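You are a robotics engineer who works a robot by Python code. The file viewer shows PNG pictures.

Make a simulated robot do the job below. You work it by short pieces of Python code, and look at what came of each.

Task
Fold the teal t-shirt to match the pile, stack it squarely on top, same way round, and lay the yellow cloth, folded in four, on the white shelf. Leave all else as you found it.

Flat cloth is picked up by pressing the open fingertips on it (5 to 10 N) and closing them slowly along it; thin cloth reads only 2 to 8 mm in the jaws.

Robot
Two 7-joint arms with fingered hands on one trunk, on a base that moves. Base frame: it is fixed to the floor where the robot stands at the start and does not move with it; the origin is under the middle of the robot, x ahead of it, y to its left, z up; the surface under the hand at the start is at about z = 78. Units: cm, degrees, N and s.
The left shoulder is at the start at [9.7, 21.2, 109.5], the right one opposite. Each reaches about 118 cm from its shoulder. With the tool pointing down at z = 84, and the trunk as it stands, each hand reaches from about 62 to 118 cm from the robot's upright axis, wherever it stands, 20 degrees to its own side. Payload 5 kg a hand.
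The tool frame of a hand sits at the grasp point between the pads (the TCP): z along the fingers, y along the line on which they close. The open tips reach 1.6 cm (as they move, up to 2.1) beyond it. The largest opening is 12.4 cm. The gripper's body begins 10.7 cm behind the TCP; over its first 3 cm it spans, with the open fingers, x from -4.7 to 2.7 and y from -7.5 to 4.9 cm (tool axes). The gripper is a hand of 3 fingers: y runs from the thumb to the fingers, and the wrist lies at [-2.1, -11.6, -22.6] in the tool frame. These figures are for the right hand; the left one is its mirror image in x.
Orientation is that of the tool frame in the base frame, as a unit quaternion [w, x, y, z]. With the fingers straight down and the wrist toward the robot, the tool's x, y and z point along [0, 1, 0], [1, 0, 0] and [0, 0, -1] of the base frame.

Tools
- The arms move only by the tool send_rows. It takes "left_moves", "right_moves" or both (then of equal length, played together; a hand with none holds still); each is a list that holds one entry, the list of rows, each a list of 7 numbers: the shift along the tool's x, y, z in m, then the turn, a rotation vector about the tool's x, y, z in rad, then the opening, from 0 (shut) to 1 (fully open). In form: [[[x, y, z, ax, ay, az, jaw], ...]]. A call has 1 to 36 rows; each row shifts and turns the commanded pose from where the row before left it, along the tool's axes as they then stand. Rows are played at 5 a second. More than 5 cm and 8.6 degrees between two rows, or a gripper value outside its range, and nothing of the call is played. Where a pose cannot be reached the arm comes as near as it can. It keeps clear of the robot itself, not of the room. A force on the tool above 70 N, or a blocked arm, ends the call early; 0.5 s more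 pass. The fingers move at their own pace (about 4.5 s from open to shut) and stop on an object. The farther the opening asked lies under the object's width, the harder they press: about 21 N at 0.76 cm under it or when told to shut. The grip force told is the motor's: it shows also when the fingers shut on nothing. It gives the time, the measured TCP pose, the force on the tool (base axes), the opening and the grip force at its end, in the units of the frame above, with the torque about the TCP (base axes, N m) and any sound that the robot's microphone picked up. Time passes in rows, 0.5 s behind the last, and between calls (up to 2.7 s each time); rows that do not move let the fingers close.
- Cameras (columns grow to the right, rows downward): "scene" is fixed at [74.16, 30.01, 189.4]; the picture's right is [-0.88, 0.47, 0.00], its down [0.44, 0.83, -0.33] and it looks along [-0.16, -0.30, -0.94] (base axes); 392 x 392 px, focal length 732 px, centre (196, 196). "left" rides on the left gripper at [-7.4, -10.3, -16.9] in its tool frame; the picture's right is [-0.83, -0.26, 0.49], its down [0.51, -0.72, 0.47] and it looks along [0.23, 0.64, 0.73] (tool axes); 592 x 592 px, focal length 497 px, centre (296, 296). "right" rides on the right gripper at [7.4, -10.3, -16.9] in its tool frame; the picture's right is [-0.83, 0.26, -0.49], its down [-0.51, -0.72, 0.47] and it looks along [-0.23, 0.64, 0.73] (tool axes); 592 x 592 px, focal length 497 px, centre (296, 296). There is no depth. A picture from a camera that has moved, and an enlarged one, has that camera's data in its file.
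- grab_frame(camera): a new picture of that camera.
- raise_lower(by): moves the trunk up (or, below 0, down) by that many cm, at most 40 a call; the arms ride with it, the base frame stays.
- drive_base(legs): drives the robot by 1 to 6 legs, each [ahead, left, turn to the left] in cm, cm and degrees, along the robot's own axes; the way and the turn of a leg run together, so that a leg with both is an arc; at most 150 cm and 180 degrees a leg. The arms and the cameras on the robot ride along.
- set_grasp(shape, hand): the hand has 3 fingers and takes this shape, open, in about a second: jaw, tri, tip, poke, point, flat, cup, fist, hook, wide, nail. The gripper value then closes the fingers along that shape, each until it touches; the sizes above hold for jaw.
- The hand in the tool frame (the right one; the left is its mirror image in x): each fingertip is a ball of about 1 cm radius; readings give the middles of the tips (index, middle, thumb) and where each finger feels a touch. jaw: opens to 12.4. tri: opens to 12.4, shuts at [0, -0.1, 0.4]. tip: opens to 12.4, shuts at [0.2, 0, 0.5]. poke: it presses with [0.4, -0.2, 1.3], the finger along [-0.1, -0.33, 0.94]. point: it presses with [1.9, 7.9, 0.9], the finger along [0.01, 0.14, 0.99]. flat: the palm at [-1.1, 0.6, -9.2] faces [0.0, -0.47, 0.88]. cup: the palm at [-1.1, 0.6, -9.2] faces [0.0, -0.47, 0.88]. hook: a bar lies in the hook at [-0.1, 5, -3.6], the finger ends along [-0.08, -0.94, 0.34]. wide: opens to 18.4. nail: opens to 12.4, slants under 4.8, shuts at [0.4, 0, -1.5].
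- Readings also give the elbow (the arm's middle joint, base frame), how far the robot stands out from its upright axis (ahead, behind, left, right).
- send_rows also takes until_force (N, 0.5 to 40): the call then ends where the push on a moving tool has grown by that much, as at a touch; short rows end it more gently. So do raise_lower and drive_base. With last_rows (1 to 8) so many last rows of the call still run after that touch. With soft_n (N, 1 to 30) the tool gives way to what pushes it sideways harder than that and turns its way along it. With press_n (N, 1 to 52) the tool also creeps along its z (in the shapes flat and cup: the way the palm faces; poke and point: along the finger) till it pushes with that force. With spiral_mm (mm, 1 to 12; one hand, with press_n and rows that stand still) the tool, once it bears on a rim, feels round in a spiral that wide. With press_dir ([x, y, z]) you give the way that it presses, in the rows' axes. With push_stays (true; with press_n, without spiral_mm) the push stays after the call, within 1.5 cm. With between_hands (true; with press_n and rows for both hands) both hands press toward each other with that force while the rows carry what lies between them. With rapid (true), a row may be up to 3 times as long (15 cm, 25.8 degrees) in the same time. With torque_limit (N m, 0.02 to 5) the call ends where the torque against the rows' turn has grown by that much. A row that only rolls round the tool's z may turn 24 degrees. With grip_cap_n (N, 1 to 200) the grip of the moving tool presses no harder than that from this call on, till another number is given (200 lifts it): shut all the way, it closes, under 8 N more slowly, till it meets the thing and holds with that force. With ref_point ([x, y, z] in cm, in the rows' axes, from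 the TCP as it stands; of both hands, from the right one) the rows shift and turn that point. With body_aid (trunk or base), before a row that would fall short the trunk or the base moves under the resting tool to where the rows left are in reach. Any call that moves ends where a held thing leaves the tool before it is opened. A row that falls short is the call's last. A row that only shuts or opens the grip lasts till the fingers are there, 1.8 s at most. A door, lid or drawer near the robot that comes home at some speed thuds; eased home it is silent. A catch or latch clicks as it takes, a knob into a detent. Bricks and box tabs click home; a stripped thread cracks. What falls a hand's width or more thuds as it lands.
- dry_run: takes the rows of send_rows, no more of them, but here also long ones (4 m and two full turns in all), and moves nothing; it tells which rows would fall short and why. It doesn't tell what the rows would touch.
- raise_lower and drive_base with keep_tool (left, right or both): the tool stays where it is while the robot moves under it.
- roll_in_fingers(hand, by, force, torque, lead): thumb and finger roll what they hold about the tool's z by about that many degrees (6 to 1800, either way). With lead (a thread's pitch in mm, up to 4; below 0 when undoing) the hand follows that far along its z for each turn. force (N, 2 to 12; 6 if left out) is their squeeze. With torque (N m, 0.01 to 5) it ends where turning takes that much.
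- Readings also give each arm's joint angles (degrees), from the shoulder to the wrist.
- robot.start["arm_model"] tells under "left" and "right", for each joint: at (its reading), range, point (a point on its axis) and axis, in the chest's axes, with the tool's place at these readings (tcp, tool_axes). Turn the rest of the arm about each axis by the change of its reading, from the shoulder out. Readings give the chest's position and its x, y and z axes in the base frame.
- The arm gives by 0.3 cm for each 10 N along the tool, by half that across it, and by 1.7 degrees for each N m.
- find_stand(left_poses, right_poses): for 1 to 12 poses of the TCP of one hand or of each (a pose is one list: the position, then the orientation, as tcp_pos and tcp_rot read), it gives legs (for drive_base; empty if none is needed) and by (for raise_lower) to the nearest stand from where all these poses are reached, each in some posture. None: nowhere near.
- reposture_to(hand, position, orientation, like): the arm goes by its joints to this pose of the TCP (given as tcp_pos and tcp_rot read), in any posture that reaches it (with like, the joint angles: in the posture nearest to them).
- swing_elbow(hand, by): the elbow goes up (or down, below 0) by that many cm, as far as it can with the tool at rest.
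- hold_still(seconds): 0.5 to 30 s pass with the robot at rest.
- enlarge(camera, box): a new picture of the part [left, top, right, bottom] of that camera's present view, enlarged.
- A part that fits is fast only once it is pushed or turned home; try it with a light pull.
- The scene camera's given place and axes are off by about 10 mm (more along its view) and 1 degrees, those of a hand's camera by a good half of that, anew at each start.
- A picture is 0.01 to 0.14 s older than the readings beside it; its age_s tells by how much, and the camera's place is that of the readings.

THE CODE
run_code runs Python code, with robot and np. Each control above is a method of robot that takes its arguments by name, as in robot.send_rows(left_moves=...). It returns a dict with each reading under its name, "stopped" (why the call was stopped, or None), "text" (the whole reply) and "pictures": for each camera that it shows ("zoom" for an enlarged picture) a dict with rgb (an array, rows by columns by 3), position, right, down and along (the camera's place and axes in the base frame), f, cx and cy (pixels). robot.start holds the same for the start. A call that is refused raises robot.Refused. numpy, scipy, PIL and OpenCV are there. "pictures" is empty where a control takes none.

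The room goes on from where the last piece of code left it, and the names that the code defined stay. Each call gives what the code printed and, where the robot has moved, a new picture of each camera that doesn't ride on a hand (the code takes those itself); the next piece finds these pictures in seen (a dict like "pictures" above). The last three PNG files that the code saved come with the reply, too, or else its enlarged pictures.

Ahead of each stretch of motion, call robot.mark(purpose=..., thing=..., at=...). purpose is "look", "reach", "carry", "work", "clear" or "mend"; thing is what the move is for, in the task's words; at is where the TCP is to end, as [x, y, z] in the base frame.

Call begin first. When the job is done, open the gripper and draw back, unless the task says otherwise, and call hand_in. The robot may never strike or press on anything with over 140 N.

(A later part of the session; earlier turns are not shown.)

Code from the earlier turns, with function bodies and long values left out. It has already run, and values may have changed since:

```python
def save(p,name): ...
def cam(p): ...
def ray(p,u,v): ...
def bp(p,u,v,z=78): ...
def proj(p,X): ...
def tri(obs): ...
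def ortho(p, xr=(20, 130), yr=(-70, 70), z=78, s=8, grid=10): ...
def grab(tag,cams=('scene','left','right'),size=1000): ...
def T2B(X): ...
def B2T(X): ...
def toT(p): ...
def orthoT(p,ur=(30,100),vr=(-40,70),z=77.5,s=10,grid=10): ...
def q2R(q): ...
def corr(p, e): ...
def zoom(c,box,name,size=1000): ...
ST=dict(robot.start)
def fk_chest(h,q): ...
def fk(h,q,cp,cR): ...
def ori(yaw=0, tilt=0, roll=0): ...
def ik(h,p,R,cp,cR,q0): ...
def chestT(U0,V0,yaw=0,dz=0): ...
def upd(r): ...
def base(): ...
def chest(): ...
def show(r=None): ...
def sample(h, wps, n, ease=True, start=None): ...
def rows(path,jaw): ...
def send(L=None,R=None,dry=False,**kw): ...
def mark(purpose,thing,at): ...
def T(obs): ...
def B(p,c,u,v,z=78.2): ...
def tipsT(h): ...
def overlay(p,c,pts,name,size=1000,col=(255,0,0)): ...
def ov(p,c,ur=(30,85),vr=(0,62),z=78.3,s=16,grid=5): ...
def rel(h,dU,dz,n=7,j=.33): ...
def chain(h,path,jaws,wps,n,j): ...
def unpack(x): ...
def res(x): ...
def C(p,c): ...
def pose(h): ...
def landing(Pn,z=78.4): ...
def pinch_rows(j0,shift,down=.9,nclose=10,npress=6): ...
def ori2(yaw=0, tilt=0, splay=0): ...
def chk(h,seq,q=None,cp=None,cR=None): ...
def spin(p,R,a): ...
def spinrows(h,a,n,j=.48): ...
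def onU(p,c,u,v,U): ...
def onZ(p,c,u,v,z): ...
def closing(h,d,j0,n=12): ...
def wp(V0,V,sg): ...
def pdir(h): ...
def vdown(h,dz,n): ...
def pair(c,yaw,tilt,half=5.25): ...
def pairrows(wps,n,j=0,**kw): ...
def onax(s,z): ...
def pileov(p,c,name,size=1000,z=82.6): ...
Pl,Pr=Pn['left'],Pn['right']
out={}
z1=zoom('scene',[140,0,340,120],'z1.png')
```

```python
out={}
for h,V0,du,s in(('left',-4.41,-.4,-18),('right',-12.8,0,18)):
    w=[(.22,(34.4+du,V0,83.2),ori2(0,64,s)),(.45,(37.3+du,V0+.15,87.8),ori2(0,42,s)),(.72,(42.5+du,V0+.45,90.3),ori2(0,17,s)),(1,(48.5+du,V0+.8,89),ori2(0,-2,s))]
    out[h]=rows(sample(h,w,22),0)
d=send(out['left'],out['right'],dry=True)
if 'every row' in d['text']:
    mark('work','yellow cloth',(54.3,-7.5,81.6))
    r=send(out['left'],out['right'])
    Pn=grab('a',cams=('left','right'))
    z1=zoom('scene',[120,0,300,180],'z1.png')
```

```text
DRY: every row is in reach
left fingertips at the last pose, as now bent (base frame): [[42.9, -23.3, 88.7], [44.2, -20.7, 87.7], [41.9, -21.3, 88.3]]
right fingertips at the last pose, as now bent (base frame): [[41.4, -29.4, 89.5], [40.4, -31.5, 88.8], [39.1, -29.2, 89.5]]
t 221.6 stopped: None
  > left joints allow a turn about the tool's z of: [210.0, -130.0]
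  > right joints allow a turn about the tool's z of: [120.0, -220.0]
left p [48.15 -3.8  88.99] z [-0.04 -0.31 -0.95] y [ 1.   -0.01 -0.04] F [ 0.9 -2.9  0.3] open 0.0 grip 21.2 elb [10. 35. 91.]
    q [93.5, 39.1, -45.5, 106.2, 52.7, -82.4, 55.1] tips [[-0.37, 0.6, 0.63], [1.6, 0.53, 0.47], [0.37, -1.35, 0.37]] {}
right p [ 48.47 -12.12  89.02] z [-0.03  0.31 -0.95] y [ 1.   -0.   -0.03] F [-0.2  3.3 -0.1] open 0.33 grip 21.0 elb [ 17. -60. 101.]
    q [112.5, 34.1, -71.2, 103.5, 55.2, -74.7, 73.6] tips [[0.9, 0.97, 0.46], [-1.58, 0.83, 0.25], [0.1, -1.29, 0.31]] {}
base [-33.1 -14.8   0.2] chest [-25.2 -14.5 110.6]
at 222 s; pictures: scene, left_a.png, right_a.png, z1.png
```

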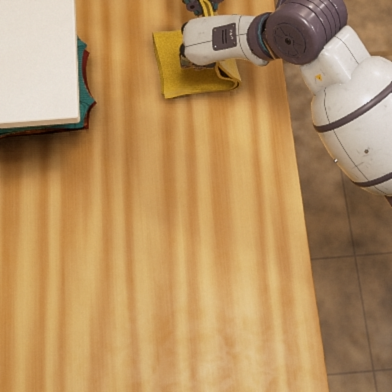

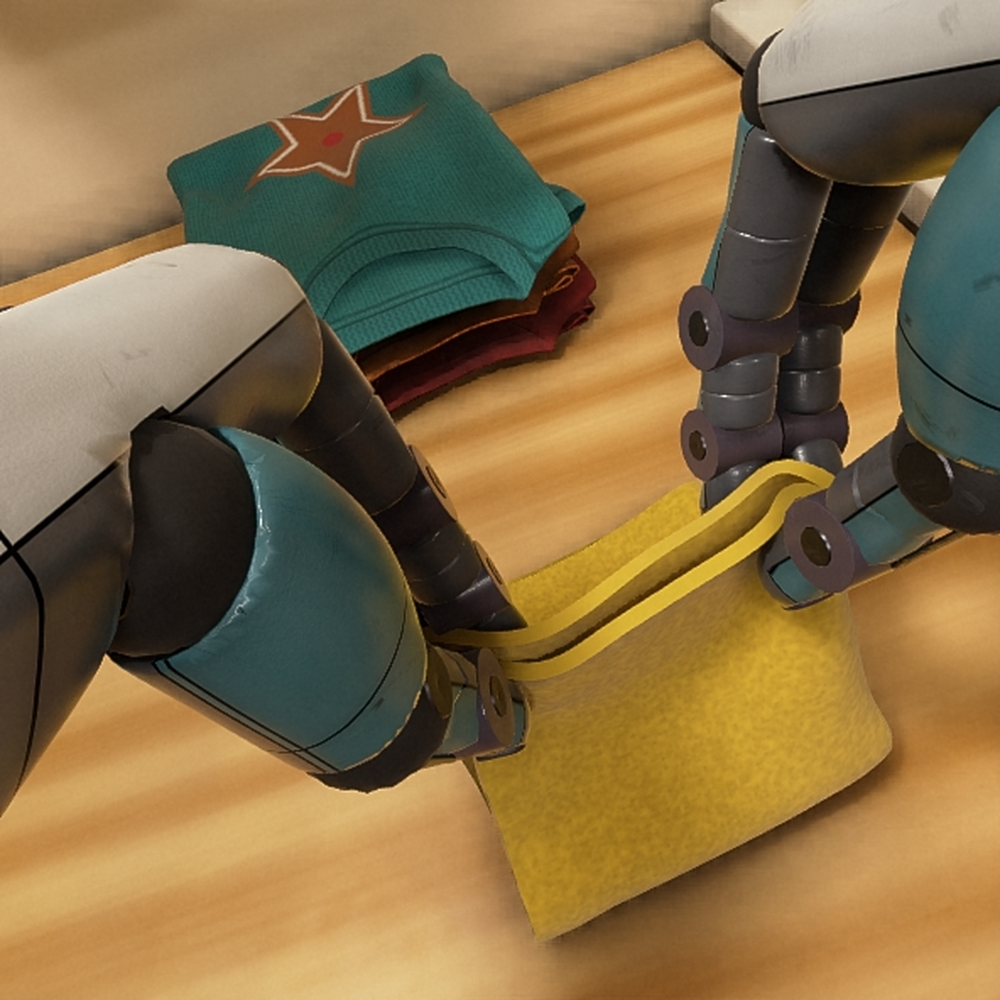

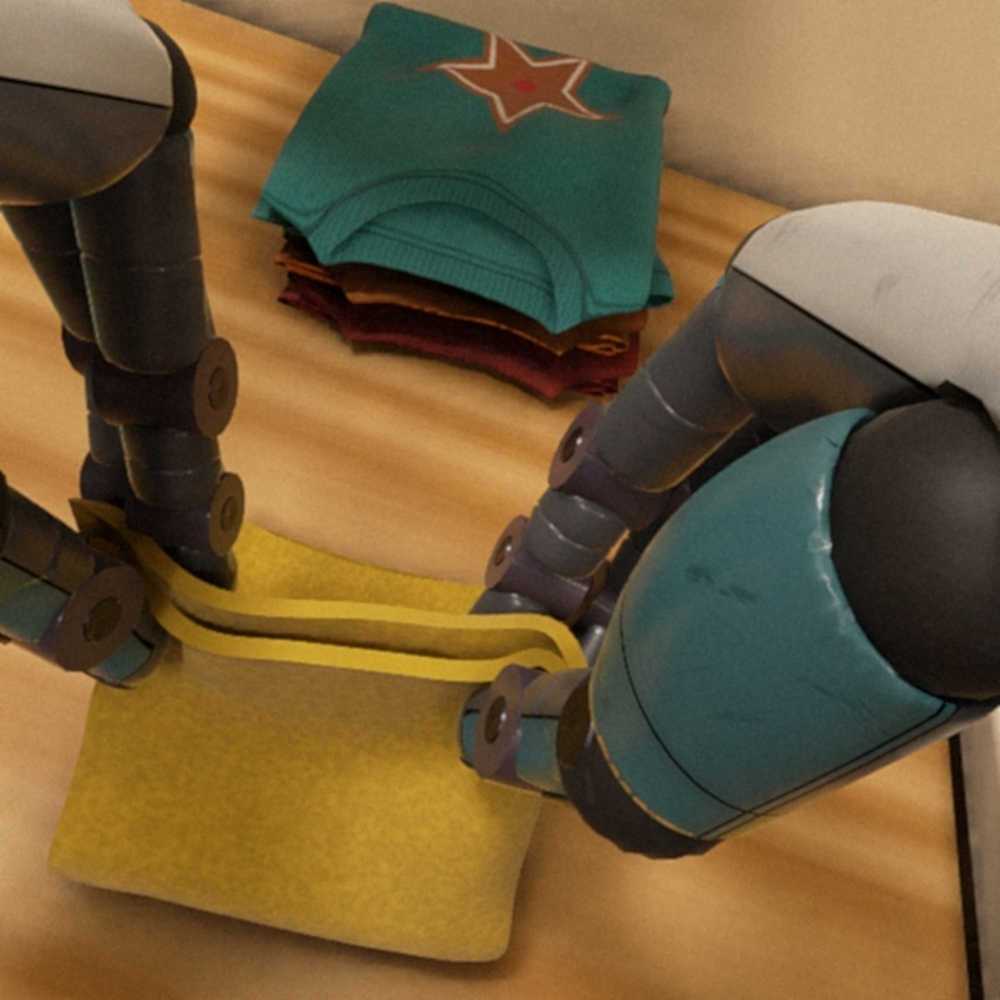

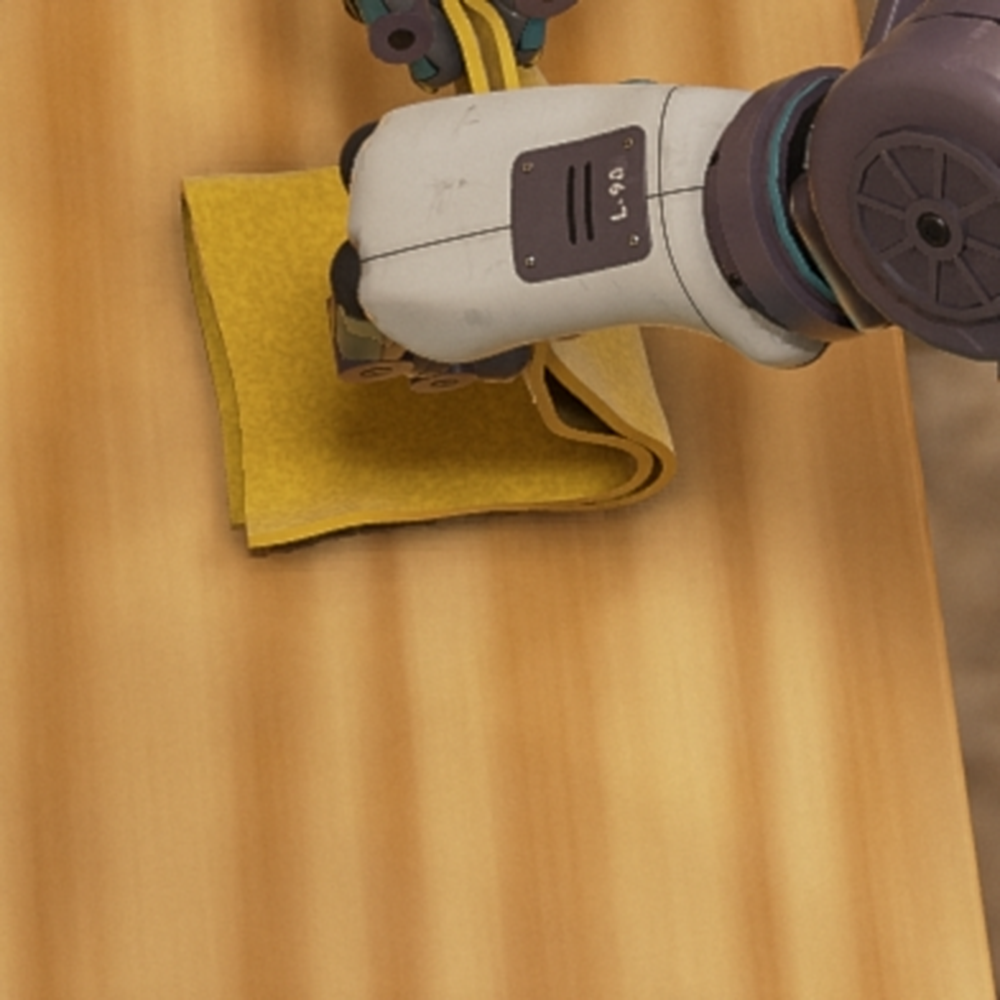

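```python
print('far corners',B(z1,'scene',249,552,78.5),B(z1,'scene',231,527,78.3),B(z1,'scene',182,180,79.3),B(z1,'scene',240,430,79.2))
print('fold',B(z1,'scene',677,462,80.3),B(Pn['left'],'left',540,940,80.2),B(Pn['left'],'left',893,745,80.2),B(Pn['right'],'right',50,870,80.2),B(Pn['right'],'right',503,958,80.2))
print('far edge hand cams',B(Pn['left'],'left',697,478,79.3),B(Pn['left'],'left',520,579,79.2),B(Pn['right'],'right',250,525,79.2),B(Pn['right'],'right',460,581,79.2))
print('rim',T([(Pn['left'],'left',650,565),(Pn['right'],'right',350,610)]), tipsT('left').round(1),tipsT('right').round(1))
```

```text
far corners [56.3 -0.9 78.5] [56.8 -1.9 78.3] [ 57.5 -13.7  79.3] [56.3 -4.8 79.2]
fold [43.1 -2.  80.3] [43.3 -2.3 80.2] [ 45.1 -14.8  80.2] [43.  -1.8 80.2] [ 44.6 -14.4  80.2]
far edge hand cams [ 58.  -13.9  79.3] [56.4 -5.4 79.2] [56.2 -1.3 79.2] [56.9 -9.6 79.2]
rim (array([47. , -8.2, 92.2]), array([0.13, 0.13])) [[48.7 -4.3 88.5]
 [48.7 -2.4 88. ]
 [46.8 -3.6 88.6]] [[ 49.4 -11.1  88.8]
 [ 49.3 -13.5  88.3]
 [ 47.2 -11.9  88.8]]
at 222 s; pictures: none, as the robot has not moved
```

```python
out={}
for h,Ue,Ve,s in(('left',53.6,-3.4,-18),('right',54.4,-11.5,18)):
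    p,R0=pose(h)
    w=[(.5,(Ue-1.7,(p[1]+Ve)/2,85.9),ori2(2,-9,s)),(1,(Ue,Ve,81.8),ori2(3,-12,s))]
    out[h]=rows(sample(h,w,12),0)
r=send(out['left'],out['right'],until_force=6)
Pn=grab('a',cams=('left','right'))
z1=zoom('scene',[120,0,270,150],'z1.png')
```

```text
t 226.2 stopped: None
  > left joints allow a turn about the tool's z of: [140.0, -140.0]
  > right joints allow a turn about the tool's z of: [120.0, -120.0]
left p [53.6  -3.32 81.88] z [-0.18 -0.33 -0.93] y [ 0.98  0.05 -0.21] F [ 0.4 -0.4  0.1] open 0.0 grip 20.9 elb [13. 31. 90.]
    q [94.1, 33.6, -47.8, 90.4, 55.1, -81.9, 51.5] tips [[-0.41, 0.59, 0.5], [1.6, 0.53, 0.47], [0.37, -1.35, 0.37]] {}
right p [ 54.41 -11.53  81.91] z [-0.21  0.3  -0.93] y [ 0.98  0.04 -0.21] F [0.2 0.3 0.3] open 0.0 grip 20.9 elb [ 19. -54.  99.]
    q [110.5, 27.4, -71.9, 84.8, 64.3, -71.6, 60.3] tips [[0.95, 0.78, 0.4], [-1.54, 0.68, 0.4], [0.15, -1.28, 0.43]] {}
base [-33.1 -14.8   0.2] chest [-25.2 -14.5 110.6]
at 226 s; pictures: scene, left_a.png, right_a.png, z1.png
```

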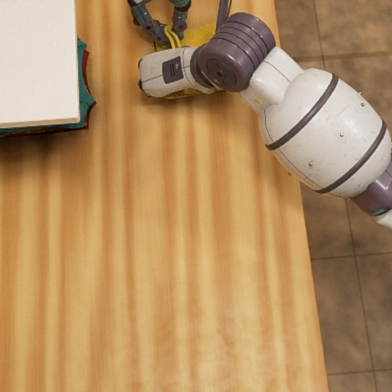

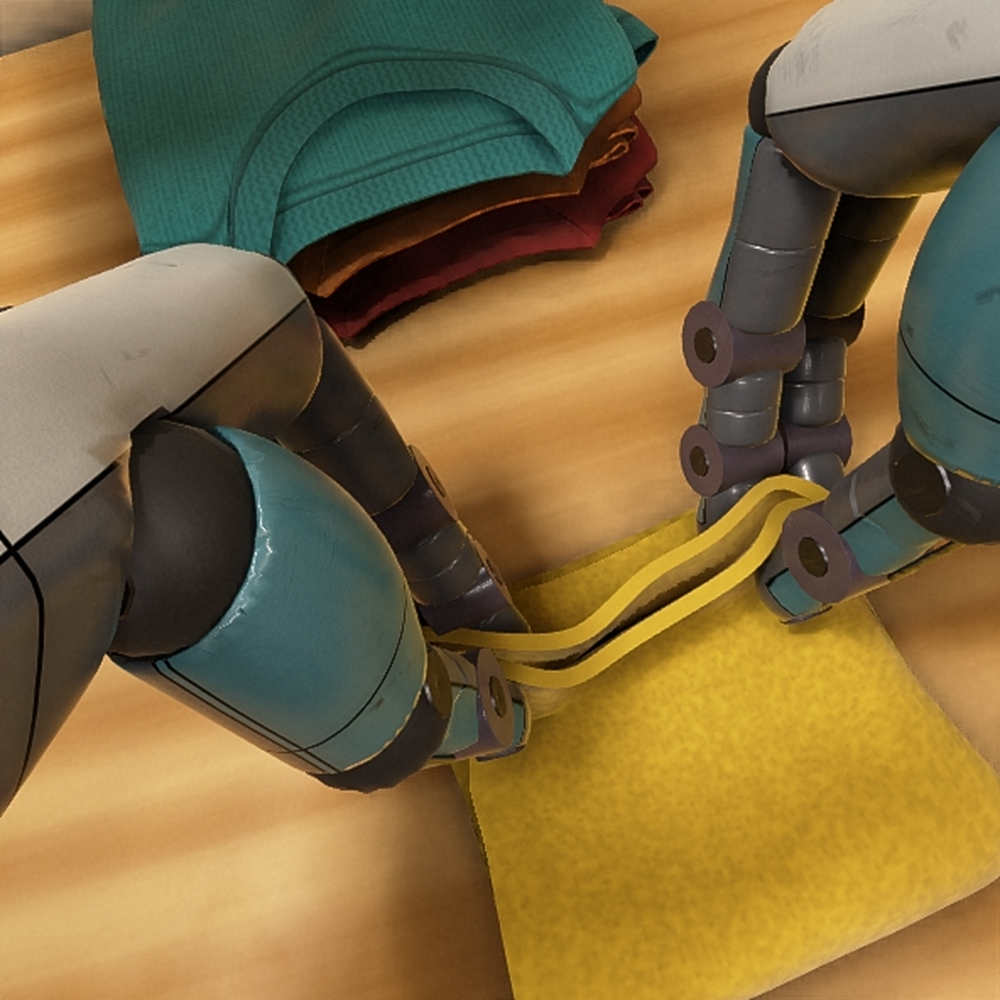

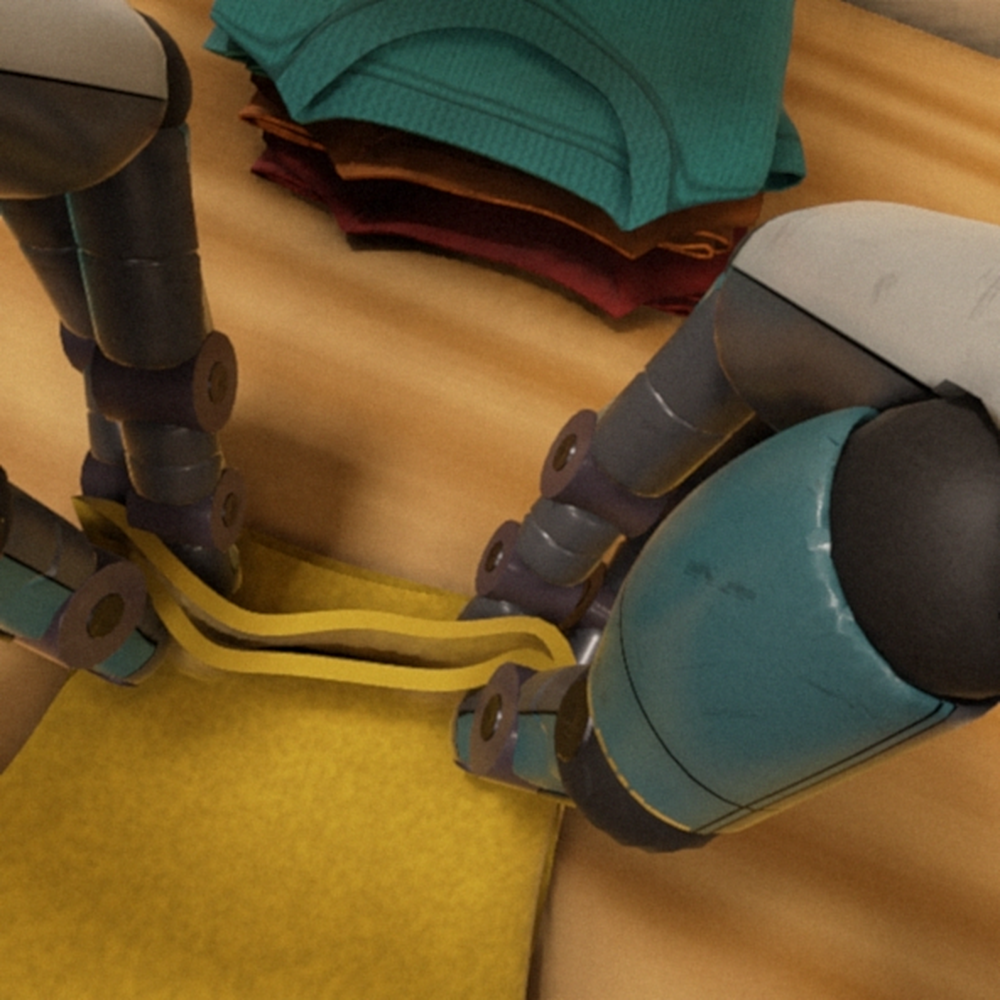

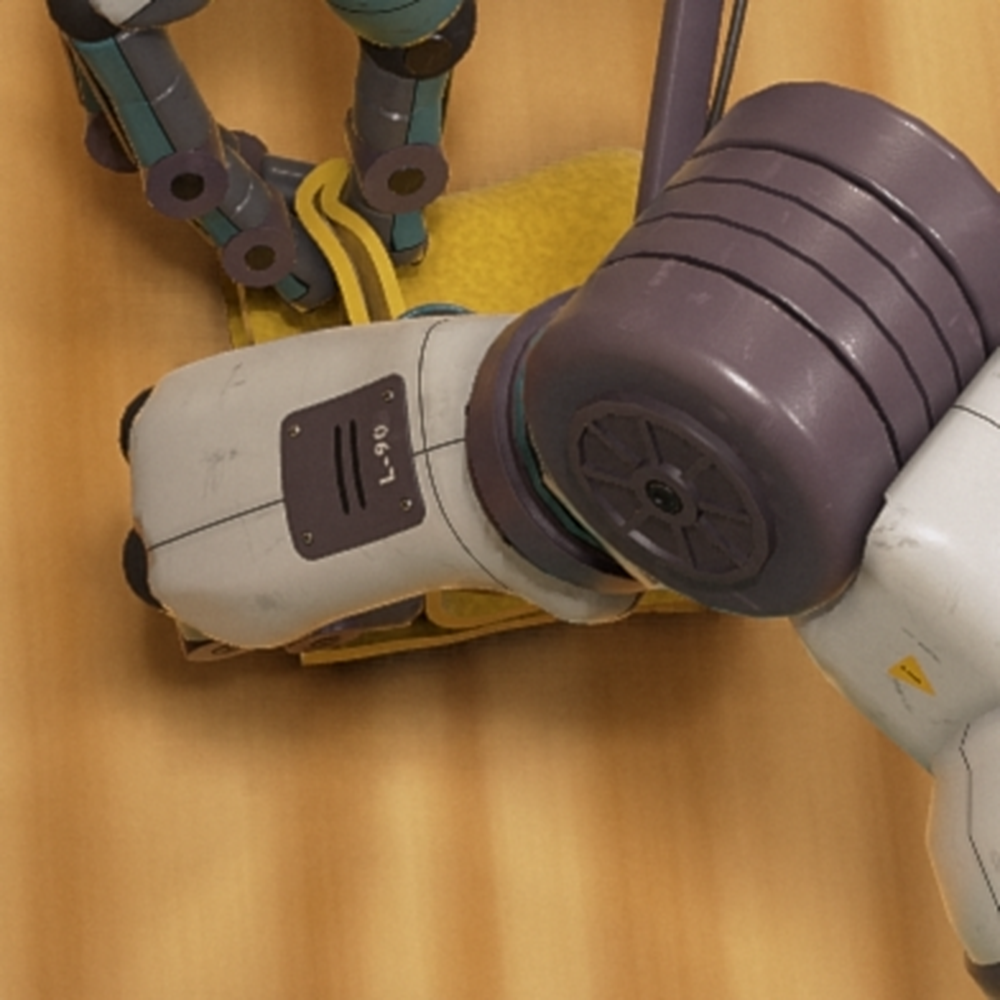

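```python
print('roll end',T([(Pn['left'],'left',822,490),(Pn['right'],'right',572,655),(z1,'scene',337,165)]))
print('inner layer near index',T([(Pn['left'],'left',762,490),(Pn['right'],'right',530,626),(z1,'scene',304,205)]))
print('far edge',B(z1,'scene',301,662,78.5),B(z1,'scene',231,340,78.5),B(z1,'scene',246,340,79.2),B(Pn['left'],'left',690,517,79.2),B(Pn['left'],'left',530,587,79.2),B(Pn['right'],'right',255,548,79.2),B(Pn['right'],'right',455,598,79.2))
print(tipsT('left').round(1),tipsT('right').round(1))
```

```text
roll end (array([ 54.4, -12.1,  84.2]), array([0.19, 0.04, 0.17]))
inner layer near index (array([ 55.2, -11.2,  83.5]), array([0.07, 0.19, 0.12]))
far edge [56.2 -0.9 78.5] [ 57.4 -10.5  78.5] [ 57.  -10.   79.2] [ 57.  -10.3  79.2] [56.3 -5.  79.2] [55.9 -3.6 79.2] [56.7 -9.2 79.2]
[[54.1 -3.8 81.4]
 [53.9 -1.9 80.8]
 [52.2 -3.2 81.7]] [[ 55.1 -10.5  81.7]
 [ 55.  -12.8  80.9]
 [ 53.1 -11.3  81.8]]
at 226 s; pictures: none, as the robot has not moved
```

```python
out={}
for h,s in(('left',-18),('right',18)):
    p,R0=pose(h); sg=np.sign(s)
    path=sample(h,[(1,p+[2.2,0,.5],ori2(3,-5,s))],9,ease=False); jw=list(np.linspace(0,.4,10)[1:])
    path,jw=chain(h,path,jw,[(.45,p+[3.3,-sg*.1,2.6],ori2(3,-2,s)),(1,p+[2.6,-sg*.6,6.5],ori2(2,0,s))],9,.4)
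    out[h]=rows(path,jw)
mark('clear','yellow cloth',(56.6,-7.5,88.4))
r=send(out['left'],out['right'])
Pn=grab('a',cams=('left','right'))
z1=zoom('scene',[120,0,270,150],'z1.png')
```

```text
t 230.3 stopped: None
  > left joints allow a turn about the tool's z of: [190.0, -150.0]
  > right joints allow a turn about the tool's z of: [140.0, -140.0]
left p [56.15 -2.74 88.24] z [ 0.01 -0.31 -0.95] y [ 1.    0.04 -0.  ] F [ 0.1 -0.2  0.1] open 4.77 grip 0.0 elb [13. 32. 92.]
    q [96.4, 35.1, -47.0, 94.2, 49.9, -77.2, 50.8] tips [[-0.94, 3.32, 0.5], [1.61, 3.38, 0.49], [0.07, -3.59, 0.37]] {}
right p [ 56.97 -12.09  88.37] z [-0.01  0.3  -0.95] y [1.   0.04 0.  ] F [ 0.4  0.5 -0.3] open 4.77 grip 0.0 elb [ 19. -56. 101.]
    q [112.9, 29.3, -70.8, 89.2, 56.3, -68.2, 62.2] tips [[0.89, 3.4, 0.53], [-1.58, 3.42, 0.43], [-0.07, -3.64, 0.4]] {}
base [-33.1 -14.8   0.2] chest [-25.2 -14.5 110.6]
at 230 s; pictures: scene, left_a.png, right_a.png, z1.png
```

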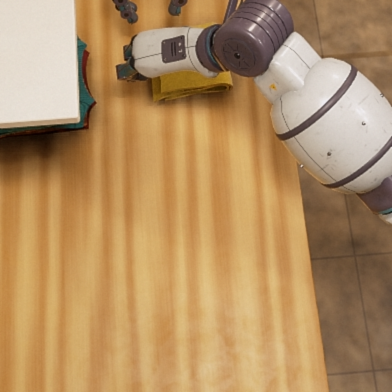

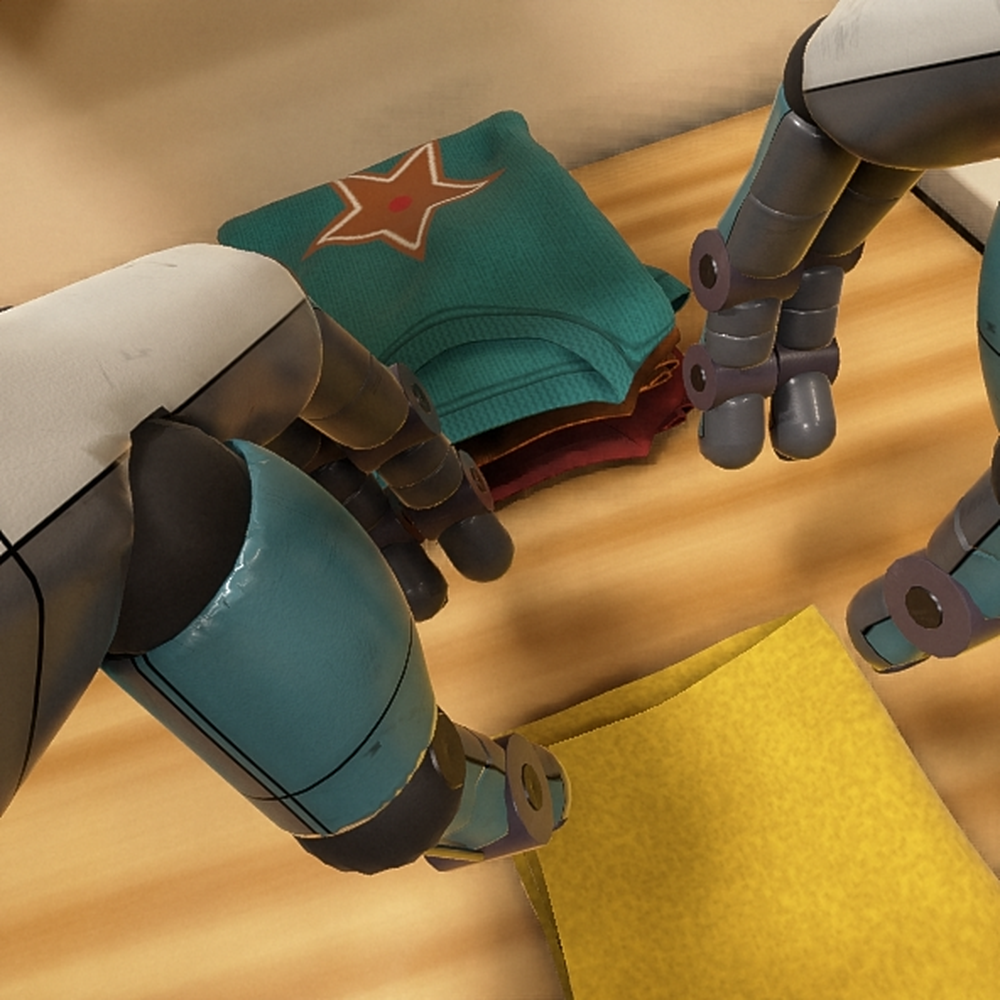

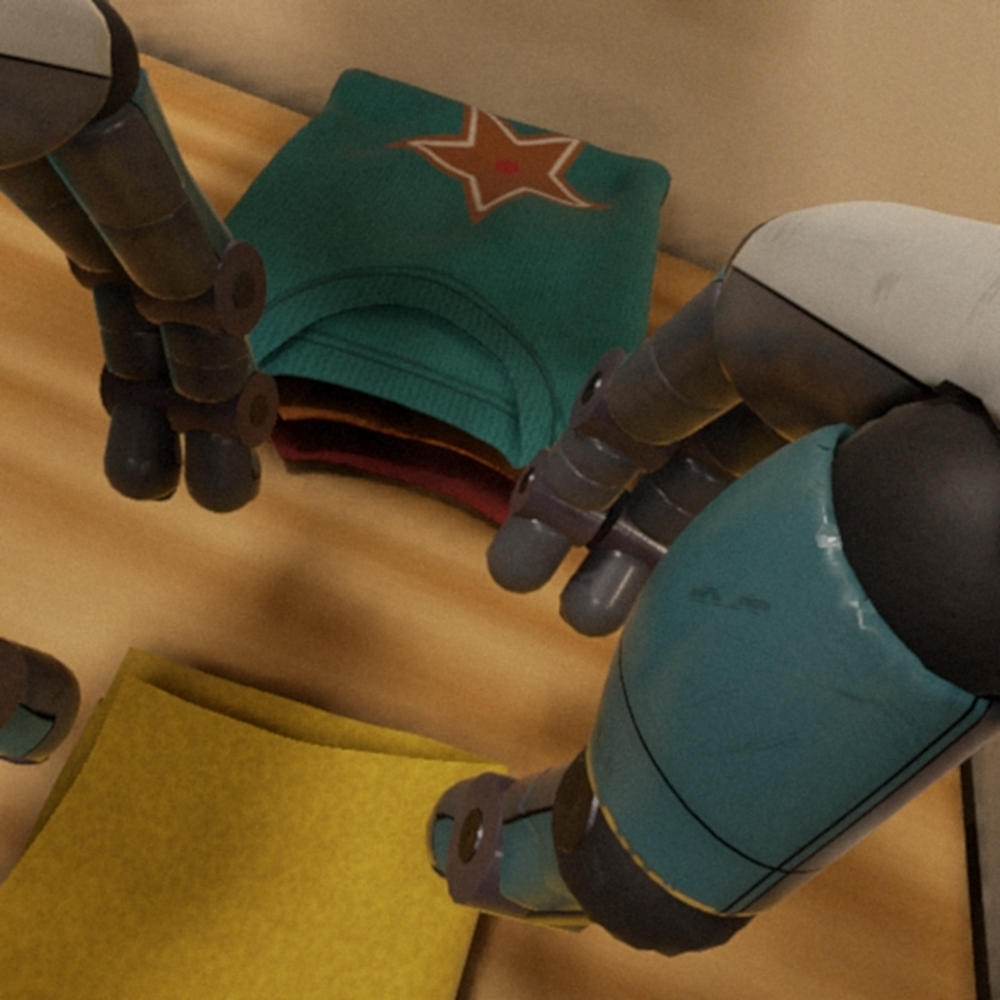

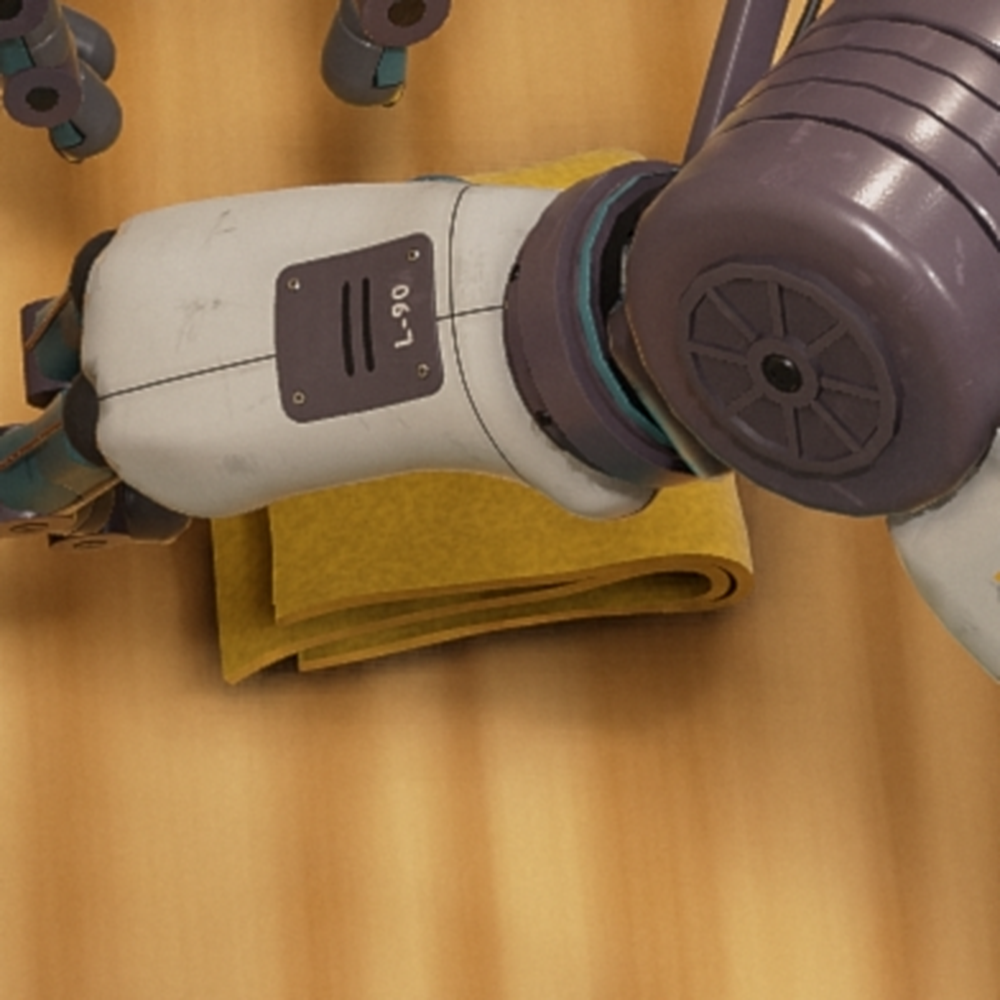

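```python
Pl,Pr=Pn['left'],Pn['right']
print('layer3 corner',T([(z1,'scene',225,680),(Pr,'right',131,648)]))
print('layer4 corner',T([(z1,'scene',276,618),(Pr,'right',132,678)]))
print('layer2 corner',B(z1,'scene',300,668,78.6), B(Pr,'right',101,698,78.9))
print('right far corner',B(Pl,'left',813,604,79.9),B(Pr,'right',505,765,79.9))
print('fold',B(z1,'scene',752,580,79.2),B(z1,'scene',640,152,80))
print('mid far edges',B(Pl,'left',650,672,79.3),B(Pl,'left',650,710,79.8),B(Pr,'right',300,700,79.3),B(Pr,'right',300,742,79.8))
print('right side',B(Pl,'left',900,715,79.8),B(Pl,'left',995,872,79.8),B(Pr,'right',455,995,79.8))
```

```text
layer3 corner (array([58.2, -0.3, 79.1]), array([0.03, 0.03]))
layer4 corner (array([56.8, -1.3, 80.3]), array([0.01, 0.01]))
layer2 corner [56.3 -0.7 78.6] [56.4 -0.3 78.9]
right far corner [ 59.1 -13.7  79.9] [ 58.8 -13.   79.9]
fold [44.6 -2.  79.2] [ 46.3 -14.4  80. ]
mid far edges [58.8 -7.5 79.3] [57.2 -7.  79.8] [58.5 -6.  79.3] [57.1 -6.7 79.8]
right side [ 54.5 -14.4  79.8] [ 49.6 -14.5  79.8] [ 52.2 -13.6  79.8]
at 230 s; pictures: none, as the robot has not moved
```

```python
pl,Rl=pose('left'); pr,Rr=pose('right')
wl=[(.3,(47,-1,90),ori2(0,12,-18)),(.58,(35.5,-2.5,88),ori2(0,40,-14)),(.82,(28,-6,84),ori2(0,66,-7)),(1,(26.5,-7.8,79.3),ori2(0,75,-4))]
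wr=[(.4,(56,-12,87.6),ori2(2,0,17)),(.8,(53.6,-8.6,84.8),ori2(4,1,7)),(1,(53.1,-7.8,82.6),ori2(4,1,3))]
n=24
pL=sample('left',wl,n); pR=sample('right',wr,n)
L=rows(pL,np.r_[np.linspace(.4,.55,8),[.55]*16]); R=rows(pR,np.r_[np.linspace(.4,.25,8),[.25]*16])
print(np.round([np.linalg.norm((a[0]+a[1]@[-7.4,-10.3,-16.9])-(b[0]+b[1]@[7.4,-10.3,-16.9])) for a,b in zip(pL,pR)],1))
send(L,R,dry=True)
chk('left',[(p,R_) for p,R_ in pL[::6]]+[((u,v,z),ori2(0,t,-4)) for u,v,z,t in[(34.4,-7.8,79.4,75),(40,-7,90,72),(48,-3,106,70),(58,2,121,70),(72,4.5,125,70),(84,4.5,124,68),(80,4.5,118,52),(77,4.5,113.6,32),(74,4.5,118,25)]])
```

```text
[ 5.7  6.1  6.7  7.6  8.7  9.9 11.4 13.  14.8 17.3 20.2 23.1 25.9 28.6
 31.1 33.6 36.1 38.4 40.2 41.5 42.5 43.4 44.1 44.7 45.1]
DRY: every row is in reach
left fingertips at the last pose, as now bent (base frame): [[22.5, -18.5, 82.2], [23.6, -16.3, 82.2], [21.1, -17.0, 75.4]]
right fingertips at the last pose, as now bent (base frame): [[49.5, -27.8, 82.9], [48.7, -30.2, 82.7], [42.6, -26.4, 82.8]]
left [56.2 -2.7 88.2] [ 97.  35. -47.  94.  50. -77.  51.] 0.0 0.0 elb [13. 32. 92.] wr [ 44.   6. 109.]
left [50.3 -1.2 89.8] [ 91.  42. -44. 109.  46. -74.  55.] 0.0 0.0 elb [ 8. 37. 90.] wr [ 36.   8. 109.]
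left [38.7 -1.9 88.8] [ 72.  50. -41. 135.  13. -67.  67.] 0.0 0.0 elb [-3. 42. 85.] wr [ 18.   6. 101.]
left [28.4 -5.7 84.5] [ 50.  47. -54. 141. -56. -63.  84.] 0.0 0.0 elb [-13.  40.  76.] wr [ 3. -1. 84.]
left [26.5 -7.8 79.3] [ 46.  43. -62. 131. -83. -66.  95.] 0.0 0.0 elb [-15.  37.  73.] wr [ 2. -4. 74.]
left [34.4 -7.8 79.4] [ 53.  40. -59. 124. -78. -62.  97.] 0.0 0.0 elb [-11.  35.  73.] wr [10. -4. 74.]
left [40 -7 90] [ 64.  41. -55. 129. -56. -61.  84.] 0.0 0.0 elb [-4. 36. 77.] wr [15. -3. 86.]
left [ 48  -3 106] [ 83.  43. -49. 127. -27. -61.  74.] 0.0 0.0 elb [ 5. 38. 86.] wr [ 23.   1. 103.]
left [ 58   2 121] [101.  43. -47. 112.  -8. -53.  66.] 0.0 0.0 elb [11. 37. 96.] wr [ 33.   6. 118.]
left [ 72.    4.5 125. ] [110.  35. -49.  87.  -6. -38.  64.] 0.0 0.0 elb [ 16.  32. 101.] wr [ 47.   8. 122.]
left [ 84.    4.5 124. ] [117.  24. -51.  59.  -7. -24.  63.] 0.0 0.0 elb [ 21.  23. 105.] wr [ 59.   8. 122.]
left [ 80.    4.5 118. ] [119.  30. -58.  69.  18. -38.  51.] 0.0 0.0 elb [ 19.  28. 106.] wr [ 55.   8. 123.]
left [ 77.    4.5 113.6] [122.  29. -59.  67.  40. -54.  37.] 0.0 0.0 elb [ 20.  27. 109.] wr [ 55.   8. 126.]
left [ 74.    4.5 118. ] [127.  28. -58.  65.  47. -64.  33.] 0.0 0.0 elb [ 20.  27. 112.] wr [ 54.   8. 133.]
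at 230 s; pictures: scene
```

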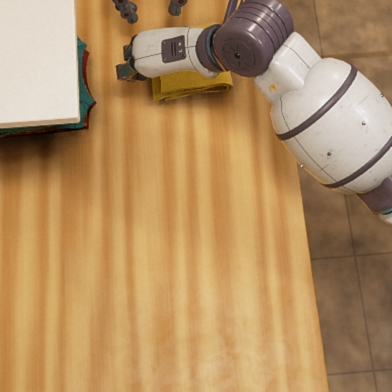

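```python
wl=[(.3,(47,-1,90),ori2(0,12,-18)),(.58,(36.5,-2.5,87.5),ori2(0,40,-14)),(.82,(29.2,-6,83.2),ori2(0,66,-7)),(1,(26.5,-7.8,79.3),ori2(0,75,-4))]
L=rows(sample('left',wl,n),np.r_[np.linspace(.4,.55,8),[.55]*16])
mark('reach','yellow cloth',(53.1,-7.8,81))
r=send(L,R)
Pn=grab('a',cams=('right',))
landing(Pn,z=80)
z1=zoom('scene',[120,0,270,150],'z1.png')
```

```text
t 235.6 stopped: None
  > left joints allow a turn about the tool's z of: [270.0, -100.0]
  > right joints allow a turn about the tool's z of: [140.0, -160.0]
left p [26.47 -7.83 79.38] z [ 0.96 -0.07 -0.26] y [ 0.26 -0.    0.97] F [-0.8  0.   0.6] open 6.63 grip 0.1 elb [-19.  35.  71.]
    q [39.4, 39.6, -54.2, 130.4, -85.7, -59.5, 95.0] tips [[-0.89, 4.32, 0.57], [1.59, 4.29, 0.49], [0.04, -4.42, 0.37]] {}
right p [53.16 -7.85 82.68] z [ 0.01  0.06 -1.  ] y [1.   0.07 0.02] F [0.1 0.3 0.1] open 3.09 grip 0.0 elb [ 21. -51. 101.]
    q [114.1, 23.4, -78.8, 92.0, 46.6, -77.3, 66.2] tips [[0.85, 2.54, 0.43], [-1.55, 2.58, 0.5], [-0.06, -2.66, 0.35]] {}
base [-33.1 -14.8   0.2] chest [-25.2 -14.5 110.6]
right [[55.6, -6.8, 82.3], [55.8, -9.2, 82.1], [50.5, -8.1, 82.3]]
at 236 s; pictures: scene, right_a.png, right_ov.png, z1.png
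```

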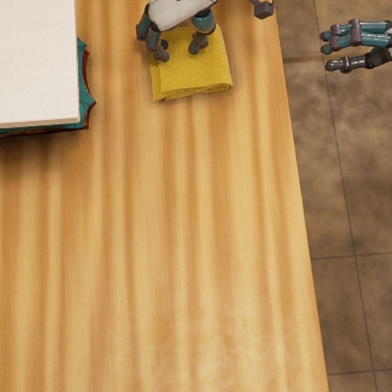

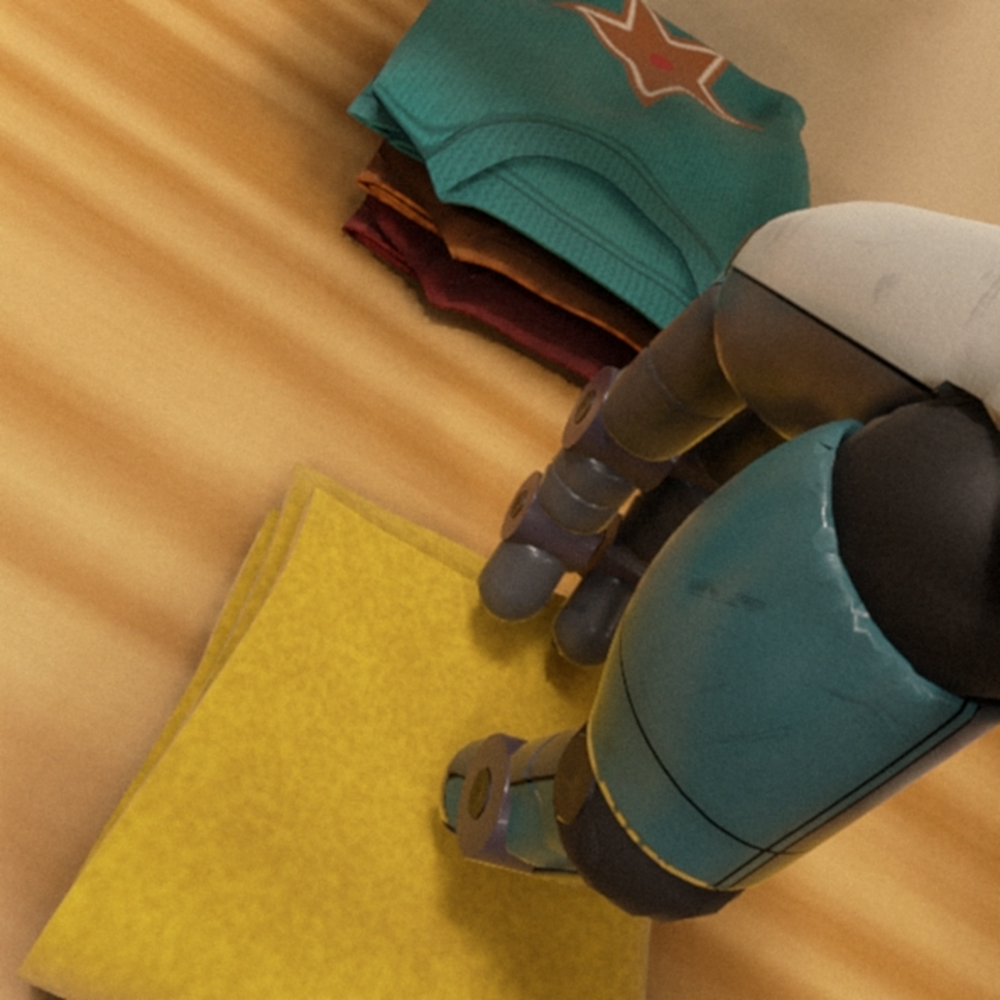

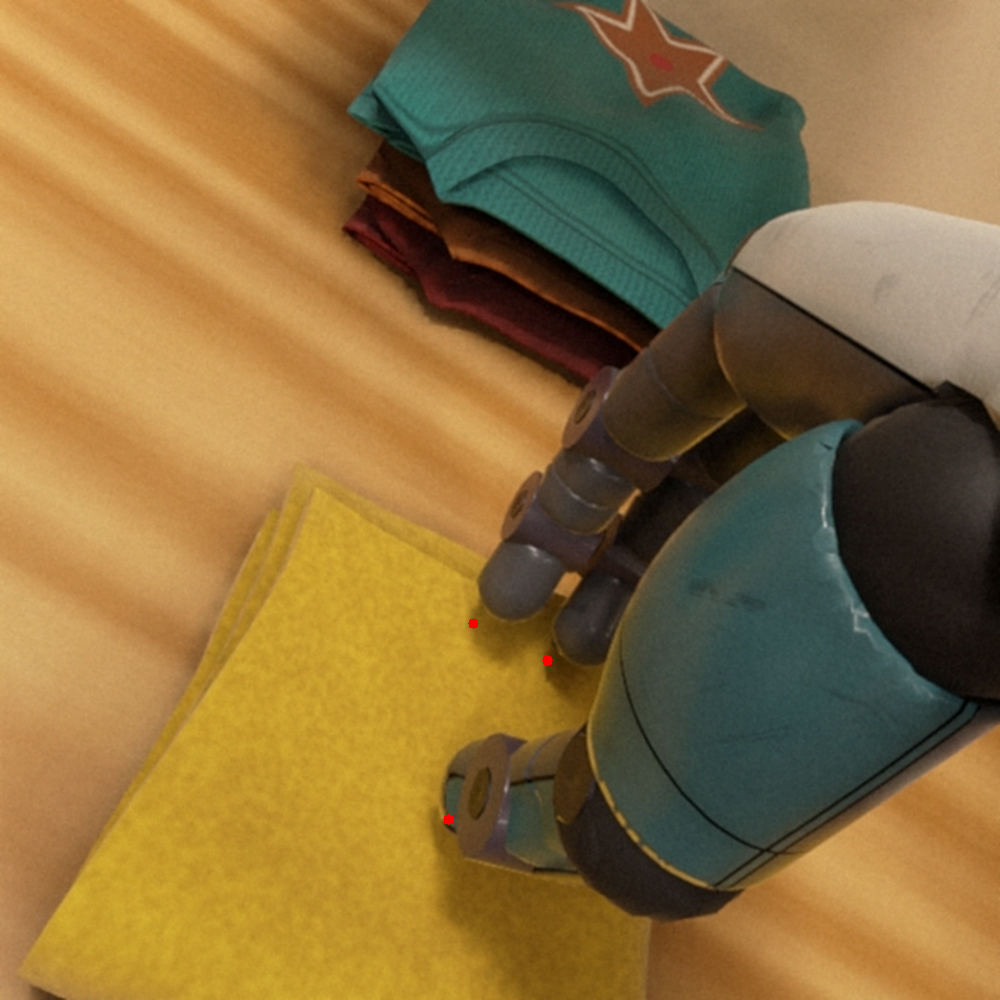

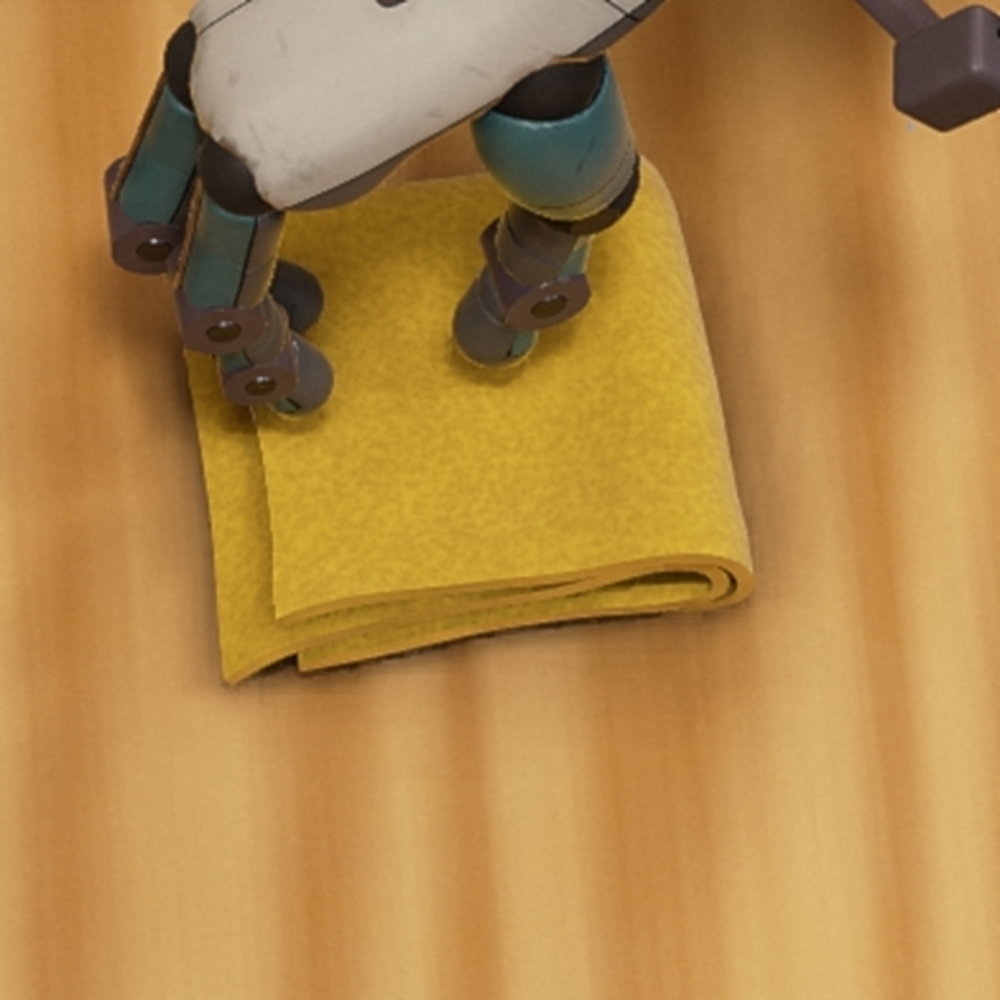

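```python
p,R0=pose('right')
R=rows(sample('right',[(1,p+[-.5,0,-1.3],R0)],3,ease=False),.25)+[[0,0,0,0,0,0,.25]]*5
r=send(None,R,press_n=4.5)
p,R0=pose('right'); print(tipsT('right').round(1), r['right_torque'])
z1=zoom('scene',[120,0,270,150],'z1.png')
R=rows(sample('right',[(1,(39.1,-7.8,p[2]),ori2(0,1,3))],18),.25)
if ST['right_contact_force'][2]>2.5 and p[2]<81.4:
    mark('work','yellow cloth',(39.1,-7.8,p[2]))
    r=send(None,R,press_n=4.5)
    Pn=grab('a',cams=('left',))
    z2=zoom('scene',[190,0,340,150],'z2.png')
```

```text
t 237.4 stopped: None
  > right joints allow a turn about the tool's z of: [130.0, -170.0]
left p [26.46 -7.82 79.4 ] z [ 0.96 -0.07 -0.26] y [ 0.26 -0.    0.97] F [-0.8  0.2  0.5] open 6.63 grip 0.0 elb [-19.  35.  71.]
    q [39.5, 39.7, -54.2, 130.5, -85.6, -59.5, 95.0] tips [[-0.89, 4.32, 0.57], [1.59, 4.29, 0.49], [0.04, -4.42, 0.37]] {}
right p [52.67 -7.78 80.81] z [ 0.01  0.06 -1.  ] y [1.   0.07 0.02] F [0.3 0.2 3.7] open 3.06 grip 0.1 elb [ 21. -51. 100.]
    q [112.6, 23.6, -79.2, 92.6, 45.0, -76.7, 67.0] tips [[0.85, 2.54, 0.43], [-1.53, 2.55, 0.57], [0.07, -2.56, 0.39]] {}
base [-33.1 -14.8   0.2] chest [-25.2 -14.5 110.6]
[[55.2 -6.7 80.5]
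 [55.3 -9.1 80.2]
 [50.1 -7.9 80.4]] [-0.08, 0.02, -0.03]
t 241.5 stopped: None
  > right joints allow a turn about the tool's z of: [90.0, -240.0]
left p [26.46 -7.82 79.41] z [ 0.96 -0.07 -0.26] y [ 0.26 -0.    0.97] F [-0.8  0.1  0.6] open 6.63 grip 0.2 elb [-19.  35.  71.]
    q [39.5, 39.7, -54.2, 130.5, -85.6, -59.5, 95.0] tips [[-0.89, 4.32, 0.57], [1.59, 4.29, 0.49], [0.04, -4.42, 0.37]] {}
right p [39.07 -7.71 80.48] z [ 0.02  0.05 -1.  ] y [ 1.   -0.    0.02] F [ 2.  -0.1  5.6] open 2.91 grip 0.3 elb [ 19. -54.  97.]
    q [108.3, 27.2, -78.3, 113.7, 39.2, -91.5, 81.5] tips [[0.83, 2.43, 0.53], [-1.56, 2.31, 0.55], [0.06, -2.2, 0.24]] {}
base [-33.1 -14.8   0.2] chest [-25.2 -14.5 110.6]
at 241 s; pictures: scene, z1.png, left_a.png, z2.png
```

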